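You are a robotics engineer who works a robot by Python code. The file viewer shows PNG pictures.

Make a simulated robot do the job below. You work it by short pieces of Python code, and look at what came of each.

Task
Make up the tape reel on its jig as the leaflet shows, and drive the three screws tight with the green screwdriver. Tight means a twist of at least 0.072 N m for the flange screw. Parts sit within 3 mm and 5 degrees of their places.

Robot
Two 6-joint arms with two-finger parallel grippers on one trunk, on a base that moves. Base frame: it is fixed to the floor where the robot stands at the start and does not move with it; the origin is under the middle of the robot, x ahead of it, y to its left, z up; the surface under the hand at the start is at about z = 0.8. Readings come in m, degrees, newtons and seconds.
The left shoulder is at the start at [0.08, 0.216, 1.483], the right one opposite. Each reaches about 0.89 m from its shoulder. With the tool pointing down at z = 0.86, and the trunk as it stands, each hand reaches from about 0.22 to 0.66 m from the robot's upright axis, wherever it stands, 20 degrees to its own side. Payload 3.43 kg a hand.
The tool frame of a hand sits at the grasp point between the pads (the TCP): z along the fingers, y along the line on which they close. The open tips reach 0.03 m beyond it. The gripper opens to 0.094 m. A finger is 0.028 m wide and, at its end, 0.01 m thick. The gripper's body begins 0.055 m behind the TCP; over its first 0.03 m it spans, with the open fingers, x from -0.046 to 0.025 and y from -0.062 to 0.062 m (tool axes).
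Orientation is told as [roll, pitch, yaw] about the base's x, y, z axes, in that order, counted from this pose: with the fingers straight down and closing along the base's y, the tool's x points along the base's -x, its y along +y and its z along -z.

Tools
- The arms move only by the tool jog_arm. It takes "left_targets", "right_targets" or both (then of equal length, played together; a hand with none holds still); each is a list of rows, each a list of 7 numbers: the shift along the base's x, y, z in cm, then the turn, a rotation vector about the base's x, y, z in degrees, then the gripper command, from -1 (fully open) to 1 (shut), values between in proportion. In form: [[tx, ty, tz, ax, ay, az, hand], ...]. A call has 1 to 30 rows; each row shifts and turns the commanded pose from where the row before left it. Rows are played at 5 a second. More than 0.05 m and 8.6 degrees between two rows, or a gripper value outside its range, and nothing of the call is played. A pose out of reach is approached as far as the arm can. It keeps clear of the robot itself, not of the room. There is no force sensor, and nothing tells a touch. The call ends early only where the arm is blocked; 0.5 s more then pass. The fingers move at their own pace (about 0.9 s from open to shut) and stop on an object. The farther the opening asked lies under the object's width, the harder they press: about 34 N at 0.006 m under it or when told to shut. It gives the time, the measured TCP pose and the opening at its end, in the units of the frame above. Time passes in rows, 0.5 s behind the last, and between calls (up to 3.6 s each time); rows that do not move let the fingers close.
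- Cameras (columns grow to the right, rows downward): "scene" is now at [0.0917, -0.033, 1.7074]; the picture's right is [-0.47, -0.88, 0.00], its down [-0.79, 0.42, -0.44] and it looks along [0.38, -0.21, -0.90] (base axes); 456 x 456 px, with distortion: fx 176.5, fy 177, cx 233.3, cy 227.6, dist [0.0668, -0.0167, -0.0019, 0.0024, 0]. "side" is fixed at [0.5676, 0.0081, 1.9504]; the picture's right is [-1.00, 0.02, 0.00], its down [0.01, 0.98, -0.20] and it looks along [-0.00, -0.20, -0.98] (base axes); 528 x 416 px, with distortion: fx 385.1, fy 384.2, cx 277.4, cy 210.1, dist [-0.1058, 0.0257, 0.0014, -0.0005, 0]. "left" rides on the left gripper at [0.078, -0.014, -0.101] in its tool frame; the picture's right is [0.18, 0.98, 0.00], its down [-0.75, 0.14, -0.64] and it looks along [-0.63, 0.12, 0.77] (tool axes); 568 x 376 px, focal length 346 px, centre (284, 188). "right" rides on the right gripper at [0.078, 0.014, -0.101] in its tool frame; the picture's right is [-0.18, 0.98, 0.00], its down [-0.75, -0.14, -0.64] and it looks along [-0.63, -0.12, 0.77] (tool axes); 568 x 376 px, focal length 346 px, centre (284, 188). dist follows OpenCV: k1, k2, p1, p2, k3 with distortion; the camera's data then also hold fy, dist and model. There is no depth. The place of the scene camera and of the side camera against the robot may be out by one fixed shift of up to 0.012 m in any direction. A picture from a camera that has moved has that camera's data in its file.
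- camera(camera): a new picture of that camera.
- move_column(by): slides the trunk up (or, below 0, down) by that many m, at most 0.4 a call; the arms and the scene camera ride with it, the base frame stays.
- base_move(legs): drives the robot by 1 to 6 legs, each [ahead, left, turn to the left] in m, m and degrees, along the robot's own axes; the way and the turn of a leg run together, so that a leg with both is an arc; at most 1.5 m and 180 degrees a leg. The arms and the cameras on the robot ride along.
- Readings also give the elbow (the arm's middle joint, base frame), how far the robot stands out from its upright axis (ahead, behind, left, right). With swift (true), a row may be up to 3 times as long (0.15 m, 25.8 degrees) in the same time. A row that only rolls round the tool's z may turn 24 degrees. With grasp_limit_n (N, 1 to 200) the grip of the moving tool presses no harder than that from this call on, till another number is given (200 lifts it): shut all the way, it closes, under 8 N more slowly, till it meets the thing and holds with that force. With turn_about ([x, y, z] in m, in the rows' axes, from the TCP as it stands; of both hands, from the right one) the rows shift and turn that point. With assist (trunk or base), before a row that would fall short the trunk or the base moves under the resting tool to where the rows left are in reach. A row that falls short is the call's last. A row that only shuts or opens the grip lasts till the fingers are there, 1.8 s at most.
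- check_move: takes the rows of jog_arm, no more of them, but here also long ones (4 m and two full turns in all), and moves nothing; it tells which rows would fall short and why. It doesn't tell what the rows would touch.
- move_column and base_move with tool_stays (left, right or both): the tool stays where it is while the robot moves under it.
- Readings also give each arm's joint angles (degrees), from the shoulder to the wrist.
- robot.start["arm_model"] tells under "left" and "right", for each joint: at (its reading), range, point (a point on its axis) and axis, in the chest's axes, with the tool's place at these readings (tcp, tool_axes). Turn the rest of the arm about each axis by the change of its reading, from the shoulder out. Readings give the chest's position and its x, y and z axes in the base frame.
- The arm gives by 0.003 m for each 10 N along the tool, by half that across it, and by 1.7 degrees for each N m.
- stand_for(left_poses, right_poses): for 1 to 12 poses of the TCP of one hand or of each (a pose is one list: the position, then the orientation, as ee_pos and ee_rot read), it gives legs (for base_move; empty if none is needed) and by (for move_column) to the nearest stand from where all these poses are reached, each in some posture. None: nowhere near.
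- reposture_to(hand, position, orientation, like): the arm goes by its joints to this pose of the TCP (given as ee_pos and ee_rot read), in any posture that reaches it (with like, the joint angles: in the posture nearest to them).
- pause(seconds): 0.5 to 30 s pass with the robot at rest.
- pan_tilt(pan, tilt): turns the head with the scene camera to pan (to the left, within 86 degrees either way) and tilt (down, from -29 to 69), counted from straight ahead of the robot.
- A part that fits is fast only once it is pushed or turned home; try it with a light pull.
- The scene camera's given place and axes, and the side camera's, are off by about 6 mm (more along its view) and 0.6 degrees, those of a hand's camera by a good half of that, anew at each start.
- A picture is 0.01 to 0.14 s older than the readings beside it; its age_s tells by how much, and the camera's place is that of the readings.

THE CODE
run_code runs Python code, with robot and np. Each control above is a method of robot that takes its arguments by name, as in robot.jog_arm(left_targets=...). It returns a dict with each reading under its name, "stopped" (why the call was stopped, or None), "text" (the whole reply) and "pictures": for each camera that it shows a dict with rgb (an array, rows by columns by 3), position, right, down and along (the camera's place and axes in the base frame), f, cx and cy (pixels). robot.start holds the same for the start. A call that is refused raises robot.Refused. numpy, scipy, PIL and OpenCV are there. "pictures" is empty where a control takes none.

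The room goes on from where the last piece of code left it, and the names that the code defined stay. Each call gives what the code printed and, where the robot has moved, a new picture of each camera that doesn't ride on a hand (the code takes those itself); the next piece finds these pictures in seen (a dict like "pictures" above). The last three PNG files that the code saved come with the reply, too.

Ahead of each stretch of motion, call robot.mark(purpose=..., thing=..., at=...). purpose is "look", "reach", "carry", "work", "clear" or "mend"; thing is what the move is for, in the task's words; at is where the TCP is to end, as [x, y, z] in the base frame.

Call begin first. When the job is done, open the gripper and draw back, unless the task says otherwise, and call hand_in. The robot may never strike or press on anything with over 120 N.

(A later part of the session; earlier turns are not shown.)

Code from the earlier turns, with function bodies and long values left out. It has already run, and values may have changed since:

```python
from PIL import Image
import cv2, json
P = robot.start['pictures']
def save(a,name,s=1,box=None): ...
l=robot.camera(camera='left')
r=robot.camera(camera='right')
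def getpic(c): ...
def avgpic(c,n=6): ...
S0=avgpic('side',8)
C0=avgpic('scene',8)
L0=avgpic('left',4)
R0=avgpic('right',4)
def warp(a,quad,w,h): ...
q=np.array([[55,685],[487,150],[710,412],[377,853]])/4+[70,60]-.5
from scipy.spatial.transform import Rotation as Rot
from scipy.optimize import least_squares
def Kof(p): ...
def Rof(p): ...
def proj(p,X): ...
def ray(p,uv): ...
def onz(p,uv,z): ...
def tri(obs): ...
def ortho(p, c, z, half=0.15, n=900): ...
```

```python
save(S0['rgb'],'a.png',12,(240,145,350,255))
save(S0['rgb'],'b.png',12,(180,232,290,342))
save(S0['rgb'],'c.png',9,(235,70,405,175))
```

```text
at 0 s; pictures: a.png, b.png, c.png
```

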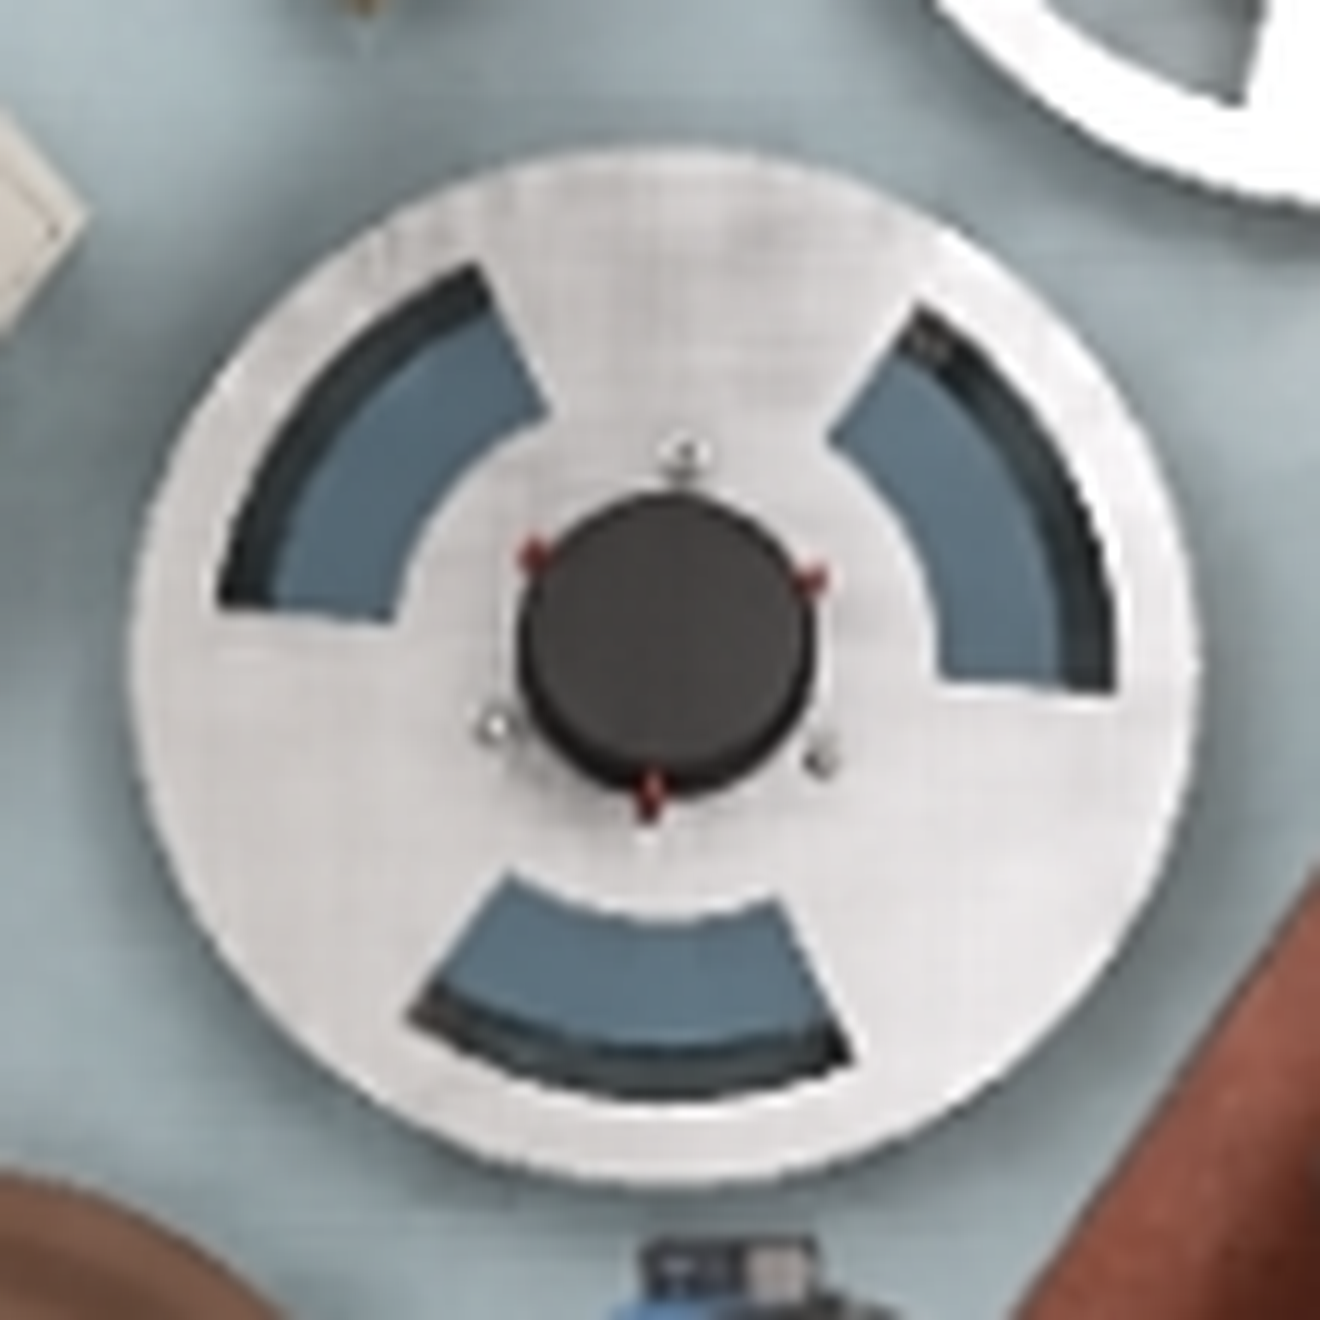

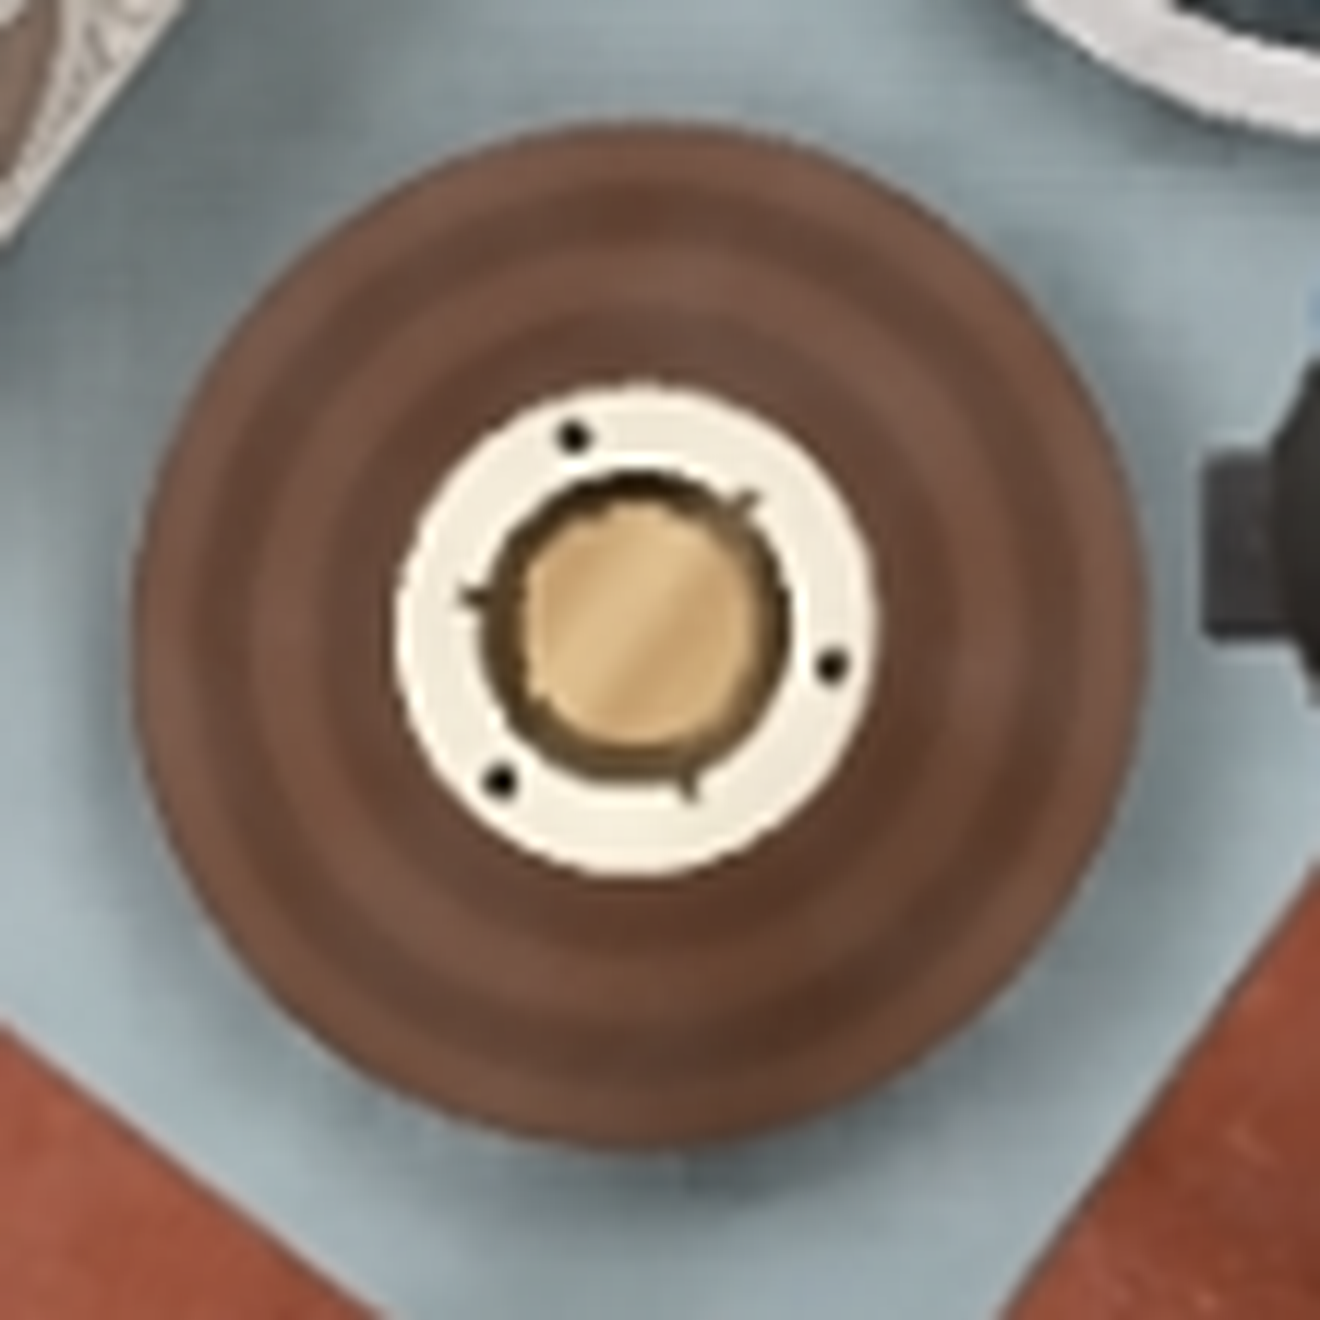

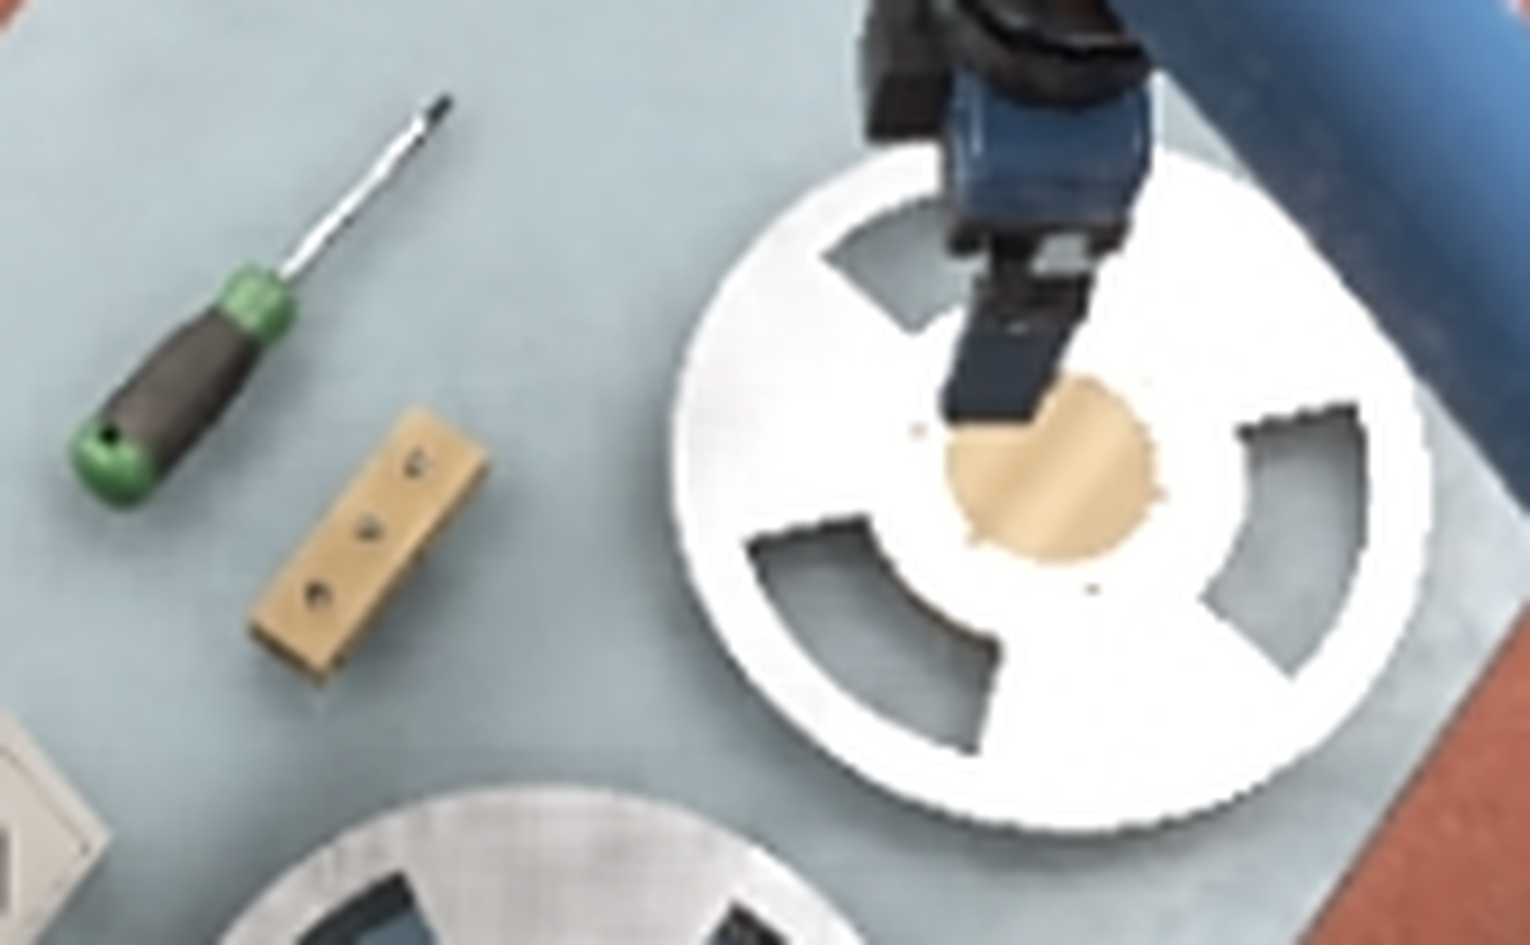

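```python
def cv(off,s,*pts): return [np.array(off)+np.array(p)/s for p in pts]
sa=lambda x,y: np.array([240+x/12,145+y/12]); sb=lambda x,y: np.array([180+x/12,232+y/12]); sc=lambda x,y: np.array([235+x/9,70+y/9])
ce=lambda x,y: np.array([150+x/8,120+y/8]); h2=lambda x,y: np.array([x/2,y/2])
la=lambda x,y: np.array([150+x/6,60+y/6]); rb=lambda x,y: np.array([170+x/8,140+y/8]); rc=lambda x,y: np.array([410+x/8,y/8])
pics={'S0':S0,'C0':C0,'L0':L0,'R0':R0}
camof={'S0':'side','C0':'scene','L0':'left','R0':'right'}
OBS={
'w1a':{'S0':sa(478,260),'C0':ce(775,683)},
'w1b':{'S0':sa(552,413),'C0':ce(752,730)},
'w1c':{'S0':sa(392,623),'C0':ce(643,718),'L0':h2(15,55)},
'w1d':{'S0':sa(217,607),'C0':ce(627,668),'L0':h2(29,147)},
'w2d':{'S0':sa(920,299),'C0':ce(840,820),'R0':rc(437,514)},
'w2c':{'S0':sa(826,438),'C0':ce(778,813),'R0':rc(733,688)},
'w2b':{'S0':sa(941,680),'C0':ce(720,880)},
'w2a':{'S0':sa(1117,696),'C0':ce(742,936)},
'w3b':{'S0':sa(511,872),'C0':ce(580,787),'L0':h2(144,19)},
'w3a':{'S0':sa(405,1020),'C0':ce(521,781),'L0':h2(236,96)},
'w3d':{'S0':sa(855,1063),'C0':ce(574,913)},
'w3c':{'S0':sa(779,897),'C0':ce(613,873)},
'post1':{'S0':sa(684,453),'R0':rc(773,989)},
'post2':{'S0':sa(494,725),'L0':h2(51,14)},
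'ph1':{'S0':sb(573,436),'L0':la(447,710)},
'ph2':{'S0':sb(831,665),'L0':la(769,496)},
'ph3':{'S0':sb(499,780),'L0':la(827,827)},
's1':{'S0':sc(418,464),'R0':rb(1056,368)},
's2':{'S0':sc(369,529),'R0':rb(1243,440)},
's3':{'S0':sc(318,595),'R0':rb(1421,508)},
'b1':{'S0':sc(418,404),'R0':rb(882,350)},
'b2':{'S0':sc(492,459),'R0':rb(985,195)},
'b3':{'S0':sc(322,672),'R0':rb(1588,437)},
'b4':{'S0':sc(248,622),'R0':rb(1474,580)},
'f1':{'S0':sc(820,257),'R0':h2(377,143)},
'f2':{'S0':sc(913,335),'R0':h2(425,55)},
'f3':{'S0':sc(745,542),'R0':h2(631,169),'C0':ce(1003,750)},
'f4':{'S0':sc(868,514),'R0':h2(592,73),'C0':ce(1050,787)},
'f5':{'S0':sc(1003,645),'C0':ce(1031,872)},
'f6':{'S0':sc(977,757),'C0':ce(970,882)},
'fh':{'S0':sc(918,430),'R0':h2(510,36)},
'tc1':{'S0':np.array([277,25.]),'R0':h2(35,438)},
'tc2':{'S0':np.array([70+702/4,60+1226/4]),},
'hole':{'S0':sc(108,434),'R0':rb(1102,897)},
'lf1':{'S0':np.array([70+710/4,60+412/4]),'R0':h2(821,447),'C0':ce(730,593)},
'lf2':{'S0':np.array([70+487/4,60+150/4]),'C0':ce(777,152)},
'lf3':{'S0':np.array([70+55/4,60+685/4]),'C0':ce(141,88)},
}
for k,o in OBS.items():
    if len(o)>1:
        X,e=tri([(pics[c],uv) for c,uv in o.items()]); print(k,X,list(o),e)
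```

```text
w1a [ 0.554  -0.3635  0.8344] ['S0', 'C0'] [array([ 0.2, -2.1]), array([-1. ,  0.5])]
w1b [ 0.5352 -0.331   0.8186] ['S0', 'C0'] [array([ 0.3, -3.2]), array([-1.5,  0.8])]
w1c [ 0.5807 -0.2701  0.8135] ['S0', 'C0', 'L0'] [array([-1. , -0.8]), array([-0.7,  1.1]), array([-6.2, -0.2])]
w1d [ 0.6253 -0.277   0.8142] ['S0', 'C0', 'L0'] [array([-1.1, -1.5]), array([-1.2,  1.1]), array([-6.4, -1.4])]
w2d [ 0.4401 -0.3473  0.8391] ['S0', 'C0', 'R0'] [array([ 1.1, -1.2]), array([-1.3, -0.5]), array([-2.6, -3.6])]
w2c [ 0.4654 -0.3122  0.8387] ['S0', 'C0', 'R0'] [array([ 1. , -1.5]), array([-1.4, -0.5]), array([-1.8, -4.2])]
w2b [ 0.4397 -0.255   0.8217] ['S0', 'C0'] [array([ 0.1, -2. ]), array([-1. ,  0.5])]
w2a [ 0.3958 -0.2488  0.8227] ['S0', 'C0'] [array([ 0.1, -1.6]), array([-0.8,  0.4])]
w3b [ 0.5511 -0.2041  0.817 ] ['S0', 'C0', 'L0'] [array([-0.7, -0.6]), array([-0.7,  0.7]), array([-4.9, -1.2])]
w3a [ 0.578  -0.1681  0.815 ] ['S0', 'C0', 'L0'] [array([-0.8, -0.8]), array([-1. ,  0.6]), array([-4.7, -2.5])]
w3d [ 0.4649 -0.1565  0.822 ] ['S0', 'C0'] [array([-0. , -1.5]), array([-0.7,  0.4])]
w3c [ 0.482  -0.1973  0.8158] ['S0', 'C0'] [array([-0. , -0.7]), array([-0.3,  0.2])]
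post1 [ 0.5046 -0.302   0.8464] ['S0', 'R0'] [array([-0., -0.]), array([ 0.1, -0.1])]
post2 [ 0.5536 -0.2375  0.8235] ['S0', 'L0'] [array([-0.4,  0.3]), array([-1.6, -1.5])]
ph1 [ 0.7103 -0.0512  0.8295] ['S0', 'L0'] [array([-0. ,  0.6]), array([-1.5, -0.2])]
ph2 [0.6477 0.004  0.8309] ['S0', 'L0'] [array([0.1, 0.6]), array([-1.6,  0. ])]
ph3 [0.7269 0.0303 0.8301] ['S0', 'L0'] [array([0.1, 0.6]), array([-1.4,  0. ])]
s1 [ 0.5468 -0.4998  0.8437] ['S0', 'R0'] [array([0.1, 0.4]), array([-0.8,  0.7])]
s2 [ 0.5642 -0.4763  0.8435] ['S0', 'R0'] [array([0.1, 0.2]), array([-0.6,  0.5])]
s3 [ 0.582  -0.4529  0.8425] ['S0', 'R0'] [array([0.1, 0.2]), array([-0.4,  0.3])]
b1 [ 0.5459 -0.5245  0.8367] ['S0', 'R0'] [array([0.3, 0.7]), array([-1.7,  1.4])]
b2 [ 0.5212 -0.5047  0.8375] ['S0', 'R0'] [array([0.1, 0.2]), array([-0.6,  0.5])]
b3 [ 0.581  -0.4282  0.8338] ['S0', 'R0'] [array([0.1, 0.2]), array([-0.4,  0.4])]
b4 [ 0.606  -0.4461  0.8345] ['S0', 'R0'] [array([0.2, 0.3]), array([-0.7,  0.7])]
f1 [ 0.4047 -0.5741  0.8482] ['S0', 'R0'] [array([0.2, 0.6]), array([-2. ,  1.6])]
f2 [ 0.3745 -0.5419  0.8534] ['S0', 'R0'] [array([0.3, 0.4]), array([-1.4,  1.7])]
f3 [ 0.4318 -0.4732  0.8452] ['S0', 'R0', 'C0'] [array([ 1.3, -1. ]), array([-4. , -3.5]), array([-1.5, -0.5])]
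f4 [ 0.3899 -0.483   0.8474] ['S0', 'R0', 'C0'] [array([ 1. , -1.2]), array([-4.2, -3.5]), array([-1.6, -0.3])]
f5 [ 0.3436 -0.4461  0.8237] ['S0', 'C0'] [array([ 0.3, -1.8]), array([-1. ,  0.5])]
f6 [ 0.3558 -0.4037  0.8271] ['S0', 'C0'] [array([ 0.3, -1.9]), array([-1. ,  0.5])]
fh [ 0.3743 -0.5087  0.8496] ['S0', 'R0'] [array([0.1, 0.2]), array([-0.6,  0.9])]
tc1 [ 0.5571 -0.8735  0.815 ] ['S0', 'R0'] [array([-0.5,  1.2]), array([-4.2,  0.7])]
hole [ 0.6532 -0.51    0.8471] ['S0', 'R0'] [array([0.2, 0.8]), array([-1.5,  1.2])]
lf1 [ 0.65   -0.3783  0.8222] ['S0', 'R0', 'C0'] [array([ 1.2, -1.2]), array([-2.5,  0.4]), array([-1.2,  0.1])]
lf2 [ 0.776  -0.4737  1.0708] ['S0', 'C0'] [array([ 0.3, -2.2]), array([-1. ,  0.6])]
lf3 [ 1.0246 -0.134   1.0698] ['S0', 'C0'] [array([ 0. , -1.9]), array([-0.8,  0.4])]
at 0 s; pictures: none, as the robot has not moved
```

```python
def adj(p,d):
    # d: 3 shift (camera axes), 3 rot (camera axes, rad)
    R=Rof(p); q=dict(p)
    q['position']=p['position']+R.T@d[:3]
    R2=Rot.from_rotvec(d[3:]).as_matrix().T@R
    q['right'],q['down'],q['along']=R2
    return q
def pol(c,r,a,z): return np.array([c[0]+r*np.cos(np.radians(a)),c[1]+r*np.sin(np.radians(a)),z])
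par0=dict(jx=.51,jy=-.26,jz=.825,ja=-34,r1=.069,r2=.112,al=27,rp=.046,pz=.835,
          fx=.33,fy=-.5,fz=.84,fa=46, px=.695,py=-.005,pzz=.83,pa=-72)
def model(m):
    J=(m['jx'],m['jy']);F=(m['fx'],m['fy']);Pc=(m['px'],m['py']);o={}
    for i,da in ((1,0),(2,-120),(3,120)):
        a=m['ja']+da
        o[f'w{i}a']=pol(J,m['r2'],a-m['al'],m['jz']);o[f'w{i}b']=pol(J,m['r1'],a-m['al'],m['jz'])
        o[f'w{i}c']=pol(J,m['r1'],a+m['al'],m['jz']);o[f'w{i}d']=pol(J,m['r2'],a+m['al'],m['jz'])
    o['post1']=pol(J,m['rp'],m['ja']-60,m['pz']);o['post2']=pol(J,m['rp'],m['ja']+60,m['pz']);o['post3']=pol(J,m['rp'],m['ja']+180,m['pz'])
    a=m['fa']
    o['f1']=pol(F,m['r2'],a-120+m['al'],m['fz']);o['f2']=pol(F,m['r1'],a-120+m['al'],m['fz'])
    o['f3']=pol(F,m['r2'],a-m['al'],m['fz']);o['f4']=pol(F,m['r1'],a-m['al'],m['fz'])
    o['f5']=pol(F,m['r1'],a+m['al'],m['fz']);o['f6']=pol(F,m['r2'],a+m['al'],m['fz'])
    o['f7']=pol(F,m['r1'],a+120-m['al'],m['fz']);o['f8']=pol(F,m['r2'],a+120-m['al'],m['fz'])
    o['f9']=pol(F,m['r1'],a+120+m['al'],m['fz']);o['f10']=pol(F,m['r2'],a+120+m['al'],m['fz'])
    o['fh']=pol(F,m['rp'],a-60,m['fz'])
    o['ph1']=pol(Pc,m['rp'],m['pa'],m['pzz']);o['ph2']=pol(Pc,m['rp'],m['pa']-120,m['pzz']);o['ph3']=pol(Pc,m['rp'],m['pa']+120,m['pzz'])
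    return o
OBS['f7']={'S0':sc(1198,598)};OBS['f8']={'S0':sc(1293,680)};OBS['f9']={'S0':sc(1238,428)};OBS['f10']={'S0':sc(1358,402)}
OBS['post3']={'S0':sa(820,755)}
OBS.pop('tc2',None)
CAMS=['side','scene','left','right']
SIG={'side':[.007,.007,.009,.008,.008,.008],'scene':[.007,.007,.009,.008,.008,.008],'left':[.002,.002,.003,.004,.004,.004],'right':[.002,.002,.003,.004,.004,.004]}
def BA(par0,model,OBS,extra=None,verbose=True):
    names=list(par0); mp=model(par0)
    free=[k for k in OBS if k not in mp and len(OBS[k])>1]
    X0=[tri([(pics[c],uv) for c,uv in OBS[k].items()])[0] for k in free]
    x0=np.r_[[par0[k] for k in names],np.zeros(24),np.ravel(X0)]
    n=len(names)
    def unpack(x):
        m=dict(zip(names,x[:n])); D={c:x[n+6*i:n+6*i+6] for i,c in enumerate(CAMS)}
        pts=model(m); pts.update({k:x[n+24+3*i:n+27+3*i] for i,k in enumerate(free)})
        return m,D,pts
    def res(x,show=False):
        m,D,pts=unpack(x); r=[]
        for c in pics:
            ks=[k for k in OBS if c in OBS[k] and k in pts]
            if not ks: continue
            q=adj(pics[c],D[camof[c]])
            e=proj(q,[pts[k] for k in ks])-np.array([OBS[k][c] for k in ks])
            if show: print(c,'rms',np.sqrt((e**2).mean()).round(2),[(k,ee.round(1)) for k,ee in zip(ks,e) if np.abs(ee).max()>.9])
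            r+=list(e.ravel()/(.35 if camof[c] in('side','scene') else .5))
        for c in CAMS: r+=list(D[c]/SIG[c])
        if extra: r+=list(extra(m,D,pts))
        return np.array(r)
    s=least_squares(res,x0,loss='soft_l1',f_scale=2,x_scale='jac')
    m,D,pts=unpack(s.x)
    cov=np.linalg.pinv(s.jac.T@s.jac); sd=np.sqrt(np.diag(cov))
    if verbose:
        res(s.x,True)
        print({k:(round(m[k],4),round(sd[i],4)) for i,k in enumerate(names)})
        for c in CAMS: print(c,D[c][:3]*1000,np.degrees(D[c][3:]))
        for k in free: print(k,pts[k])
    return m,D,pts
m,D,pts=BA(par0,model,OBS)
```

```text
S0 rms 0.21 []
C0 rms 0.4 [('w1b', array([-1.7,  0.1]))]
L0 rms 0.46 [('w1c', array([-1.3,  0.2]))]
R0 rms 0.21 []
{'jx': (np.float64(0.5116), np.float64(0.0024)), 'jy': (np.float64(-0.2513), np.float64(0.0017)), 'jz': (np.float64(0.827), np.float64(0.0032)), 'ja': (np.float64(-36.5411), np.float64(0.2061)), 'r1': (np.float64(0.068), np.float64(0.0005)), 'r2': (np.float64(0.1125), np.float64(0.0007)), 'al': (np.float64(29.7318), np.float64(0.107)), 'rp': (np.float64(0.0476), np.float64(0.0004)), 'pz': (np.float64(0.8352), np.float64(0.0032)), 'fx': (np.float64(0.3285), np.float64(0.0023)), 'fy': (np.float64(-0.4982), np.float64(0.0023)), 'fz': (np.float64(0.8286), np.float64(0.0033)), 'fa': (np.float64(43.617), np.float64(0.2411)), 'px': (np.float64(0.6956), np.float64(0.0032)), 'py': (np.float64(-0.0041), np.float64(0.0023)), 'pzz': (np.float64(0.835), np.float64(0.0036)), 'pa': (np.float64(-71.531), np.float64(0.4178))}
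side [2.2823 1.9203 5.9809] [-0.1152 -0.2133 -0.0335]
scene [-6.9162 -1.2138 11.8756] [-0.2011 -0.4526  0.0649]
left [ 0.0883  3.0278 -0.8969] [-0.0738 -0.0841 -0.2387]
right [-1.1622 -2.376  -0.4853] [ 0.2877 -0.1069 -0.1324]
s1 [ 0.5497 -0.5007  0.832 ]
s2 [ 0.5671 -0.4767  0.8324]
s3 [ 0.585  -0.4529  0.8319]
b1 [ 0.5487 -0.5254  0.8242]
b2 [ 0.524  -0.5061  0.8248]
b3 [ 0.5838 -0.4276  0.823 ]
b4 [ 0.6089 -0.4456  0.8239]
tc1 [ 0.558  -0.876   0.8072]
hole [ 0.6562 -0.51    0.837 ]
lf1 [ 0.6565 -0.3732  0.8093]
lf2 [ 0.7771 -0.4632  1.0672]
lf3 [ 1.0247 -0.1264  1.0661]
at 0 s; pictures: none, as the robot has not moved
```

```python
from PIL import ImageDraw
def cal(p,c): return adj(p,D[c])
Sq,Cq,Lq,Rq=cal(S0,'side'),cal(C0,'scene'),cal(L0,'left'),cal(R0,'right')
def circ(c,r,z,n=120,a0=0,a1=360):
    a=np.radians(np.linspace(a0,a1,n)); return np.c_[c[0]+r*np.cos(a),c[1]+r*np.sin(a),np.full(n,z)]
def overlay(p,curves,name,box=None,s=6,gamma=1.0):
    a=(255*(p['rgb']/255.)**gamma).astype(np.uint8)
    im=Image.fromarray(a)
    if box is None: box=(0,0,im.width,im.height)
    im=im.crop(box); im=im.resize((int(im.width*s),int(im.height*s)),Image.BICUBIC); d=ImageDraw.Draw(im)
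    cols=['lime','cyan','yellow','magenta','red','blue','orange','white']
    for i,cu in enumerate(curves):
        uv=(proj(p,cu)-box[:2])*s
        for u,v in uv: d.ellipse([u-1.3,v-1.3,u+1.3,v+1.3],fill=cols[i%8])
    im.save(name)
J=np.array([m['jx'],m['jy']]);Pc=np.array([m['px'],m['py']]);F=np.array([m['fx'],m['fy']])
def heightof(p,base_uv,top_uv,z0):
    B=onz(p,base_uv,z0)[0]
    s=least_squares(lambda h:(proj(p,B+[0,0,h[0]])[0]-top_uv),[.01]); return B,s.x[0],s.fun
print('post',heightof(Rq,rc(736,952),rc(773,989),m['jz']))
print('key',heightof(Rq,rc(1058,668),rc(1135,715),m['jz']))
print('key',heightof(Rq,rc(1110,628),rc(1177,675),m['jz']))
print('block',heightof(Rq,rb(985,195),rb(978,122),.8245))
for nm,uv in dict(k1=rc(1058,668),k2=rc(1110,628)).items():
    X=onz(Rq,uv,m['jz'])[0]; print(nm,np.linalg.norm(X[:2]-J),np.degrees(np.arctan2(*(X[:2]-J)[::-1])))
overlay(Rq,[circ(J,.038,m['jz']),circ(J,.038,m['jz']+.014),circ(J,.034,m['jz']+.022),circ(J,.1335,m['jz'],300)],'a.png',(470,50,568,180),11,.5)
overlay(Lq,[circ(Pc,.038,m['pzz']),circ(Pc,.038,m['pzz']-.0117),circ(Pc,.030,m['pzz']-.004),circ(Pc,.057,m['pzz']),circ(Pc,.1265,m['pzz']-.002,300)],'b.png',(205,120,320,220),12,1)
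save(ortho(Sq,(.55,-.33),.8,.62,1400),'c.png')
```

```text
post (array([ 0.506 , -0.2985,  0.827 ]), np.float64(0.009064477727144336), array([-0.0155,  0.0154]))
key (array([ 0.475 , -0.2705,  0.827 ]), np.float64(0.013971262936401704), array([-0.4553,  0.6407]))
key (array([ 0.4711, -0.2661,  0.827 ]), np.float64(0.01252606402718653), array([ 0.1066, -0.1582]))
block (array([ 0.5244, -0.5063,  0.8245]), np.float64(-0.017430935621387686), array([ 0.6118, -0.0176]))
k1 0.04140119766822332 -152.38006083587948
k2 0.043205679531038085 -159.94256625092643
at 0 s; pictures: a.png, b.png, c.png
```

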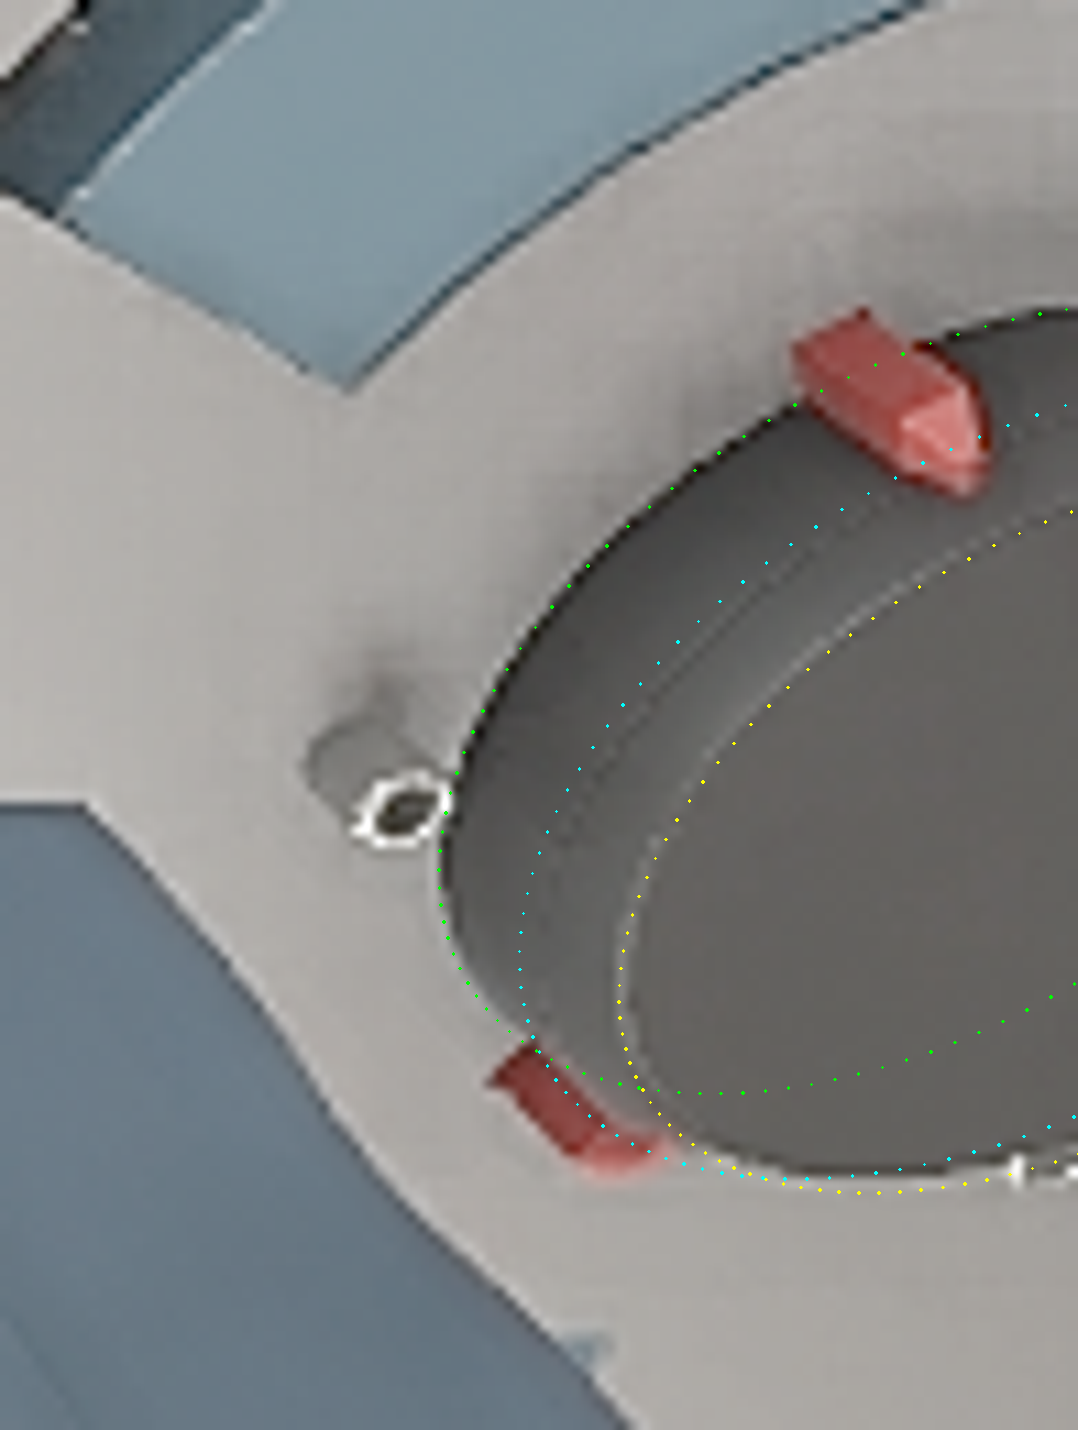

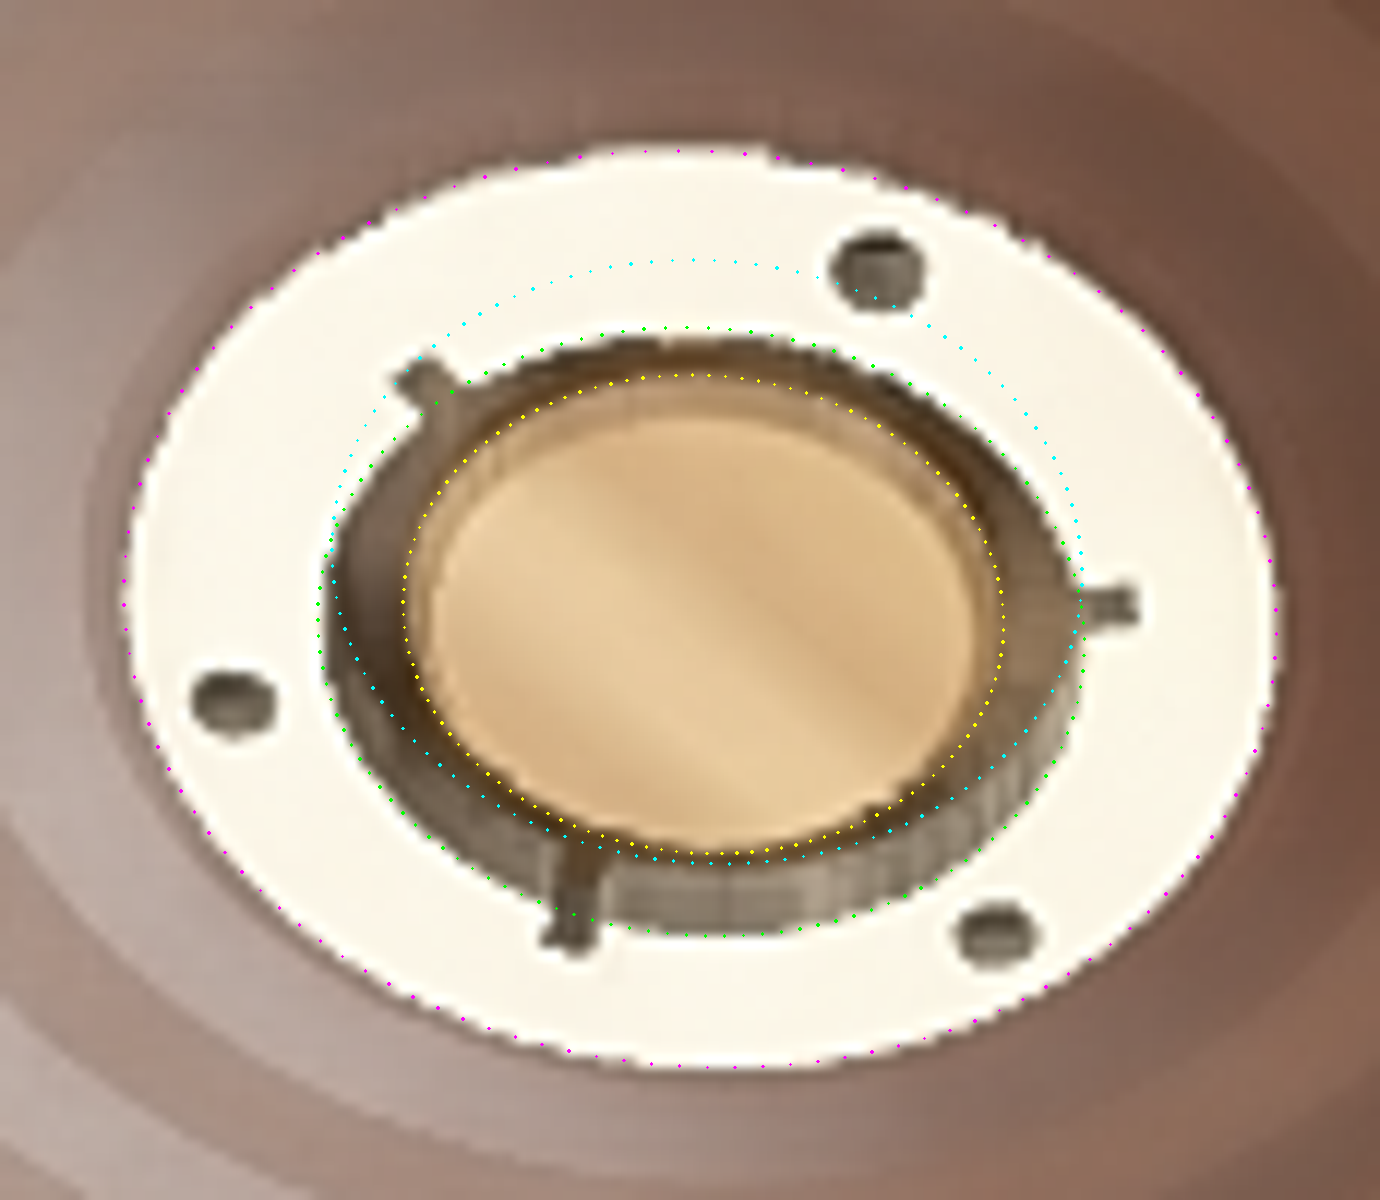

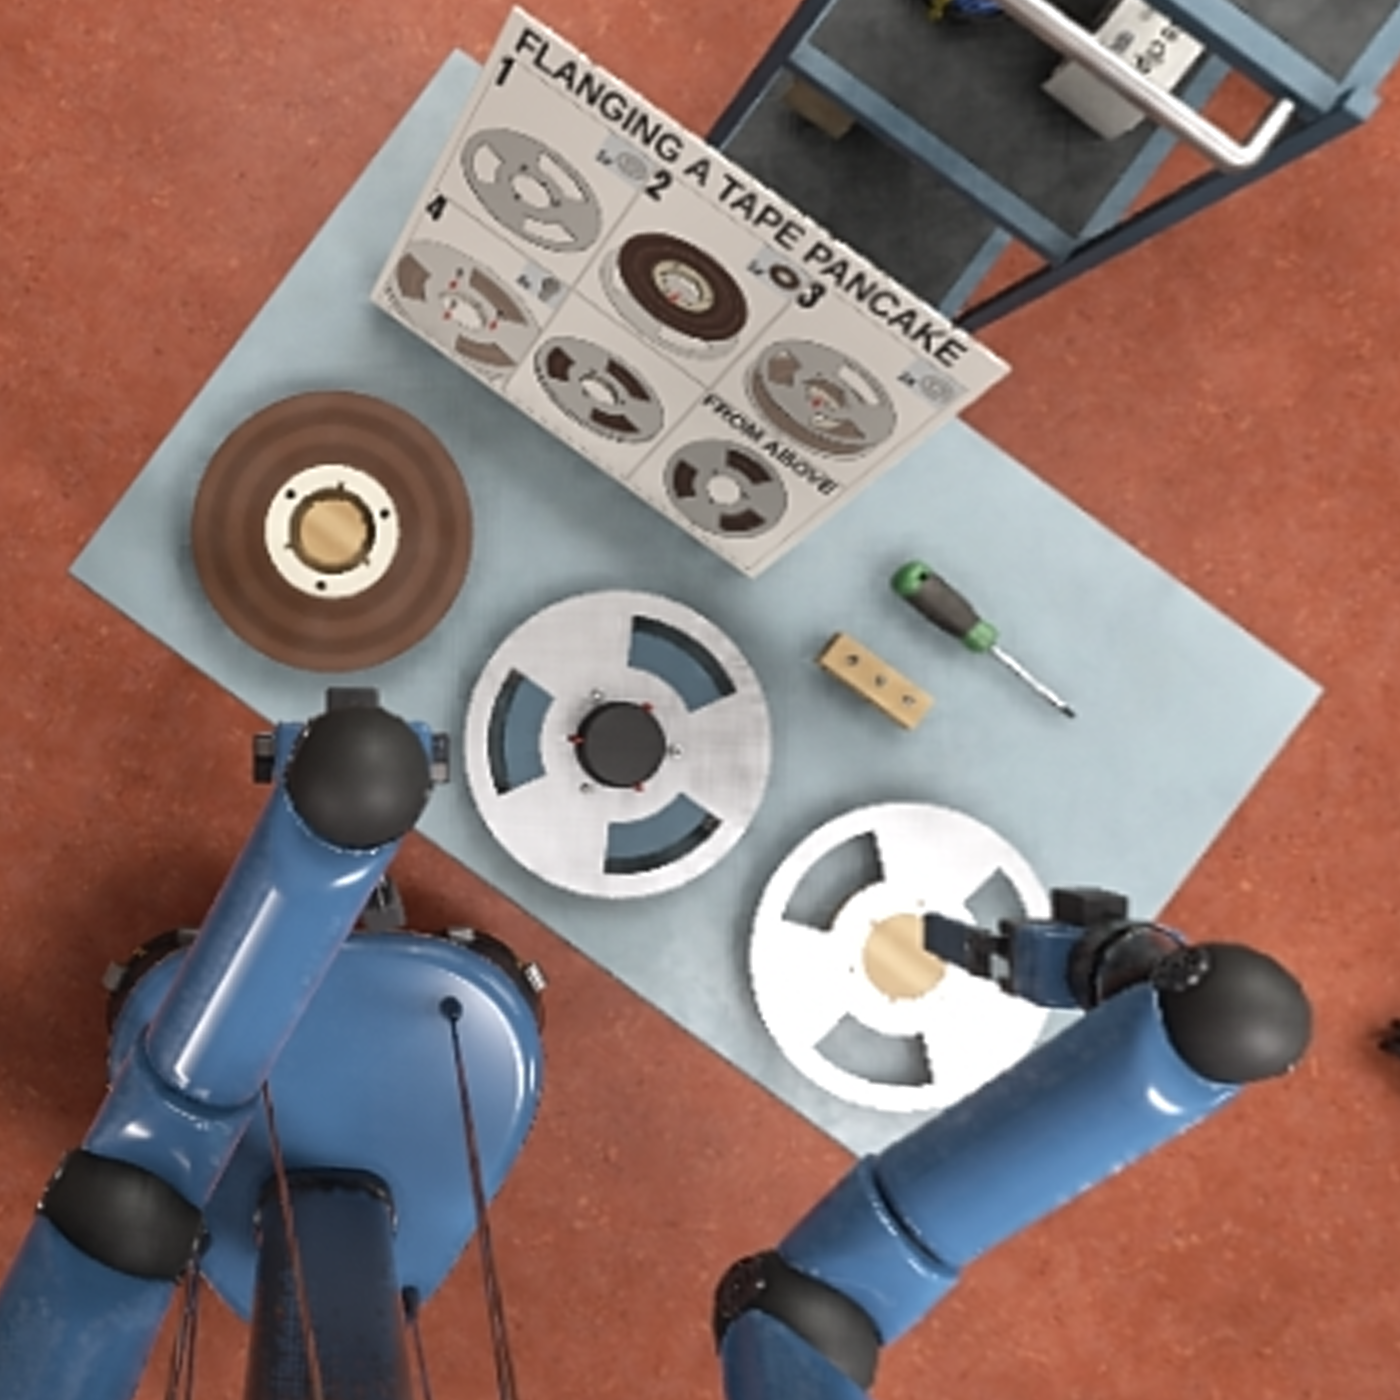

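```python
import time
R_DOWN=np.diag([-1.,1,-1])
def Rtool(rpy): return Rot.from_euler('xyz',rpy,degrees=True).as_matrix()@R_DOWN
def rpy_of(R): return Rot.from_matrix(R@R_DOWN.T).as_euler('xyz',degrees=True)
st=robot.start
def totool(p,pos,rpy):
    R=Rtool(rpy); q=dict(p); q['position']=R.T@(p['position']-np.array(pos))
    for k in('right','down','along'): q[k]=R.T@p[k]
    return q
Lt=totool(Lq,st['left_ee_pos'],st['left_ee_rot']); Rt=totool(Rq,st['right_ee_pos'],st['right_ee_rot'])
for q in (Lt,Rt): print(q['position'],q['right'],q['down'],q['along'])
def planeview(p,o,ex,ey,w,h,s=8000,gamma=.6,grid=.01):
    # picture of the plane o+u*ex+v*ey, u in [-w,w] to the right, v in [-h,h] downward
    nu,nv=int(2*w*s),int(2*h*s)
    U,V=np.meshgrid((np.arange(nu)+.5)/s-w,(np.arange(nv)+.5)/s-h)
    X=np.array(o)+U.reshape(-1,1)*np.array(ex)+V.reshape(-1,1)*np.array(ey)
    uv=proj(p,X)-.5
    a=cv2.remap(p['rgb'],uv[:,0].reshape(nv,nu).astype(np.float32),uv[:,1].reshape(nv,nu).astype(np.float32),cv2.INTER_CUBIC)
    a=(255*(a/255.)**gamma).astype(np.uint8)
    if grid:
        for u in np.arange(-int(w/grid),int(w/grid)+1):
            for v in np.arange(-int(h/grid),int(h/grid)+1):
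                cv2.drawMarker(a,(int((u*grid+w)*s),int((v*grid+h)*s)),(255,0,0) if u==0 or v==0 else (255,255,0),cv2.MARKER_CROSS,7,1)
    return a
save(planeview(Lt,[.014,0,0],[0,1,0],[0,0,-1],.09,.07),'a.png')
save(planeview(Rt,[.014,0,0],[0,1,0],[0,0,-1],.09,.07),'b.png')
a=planeview(Lt,[0,.047,0],[1,0,0],[0,0,-1],.04,.06); b=planeview(Rt,[0,-.047,0],[1,0,0],[0,0,-1],.04,.06)
save(np.hstack([a,b]),'c.png')
```

```text
[ 0.0765 -0.016  -0.1048] [0.1849 0.9827 0.0051] [-0.7534  0.1451 -0.6414] [-0.6311  0.1148  0.7672]
[ 0.0784  0.0139 -0.0991] [-0.1853  0.9827  0.0038] [-0.7583 -0.1405 -0.6365] [-0.625  -0.1208  0.7712]
at 0 s; pictures: a.png, b.png, c.png
```

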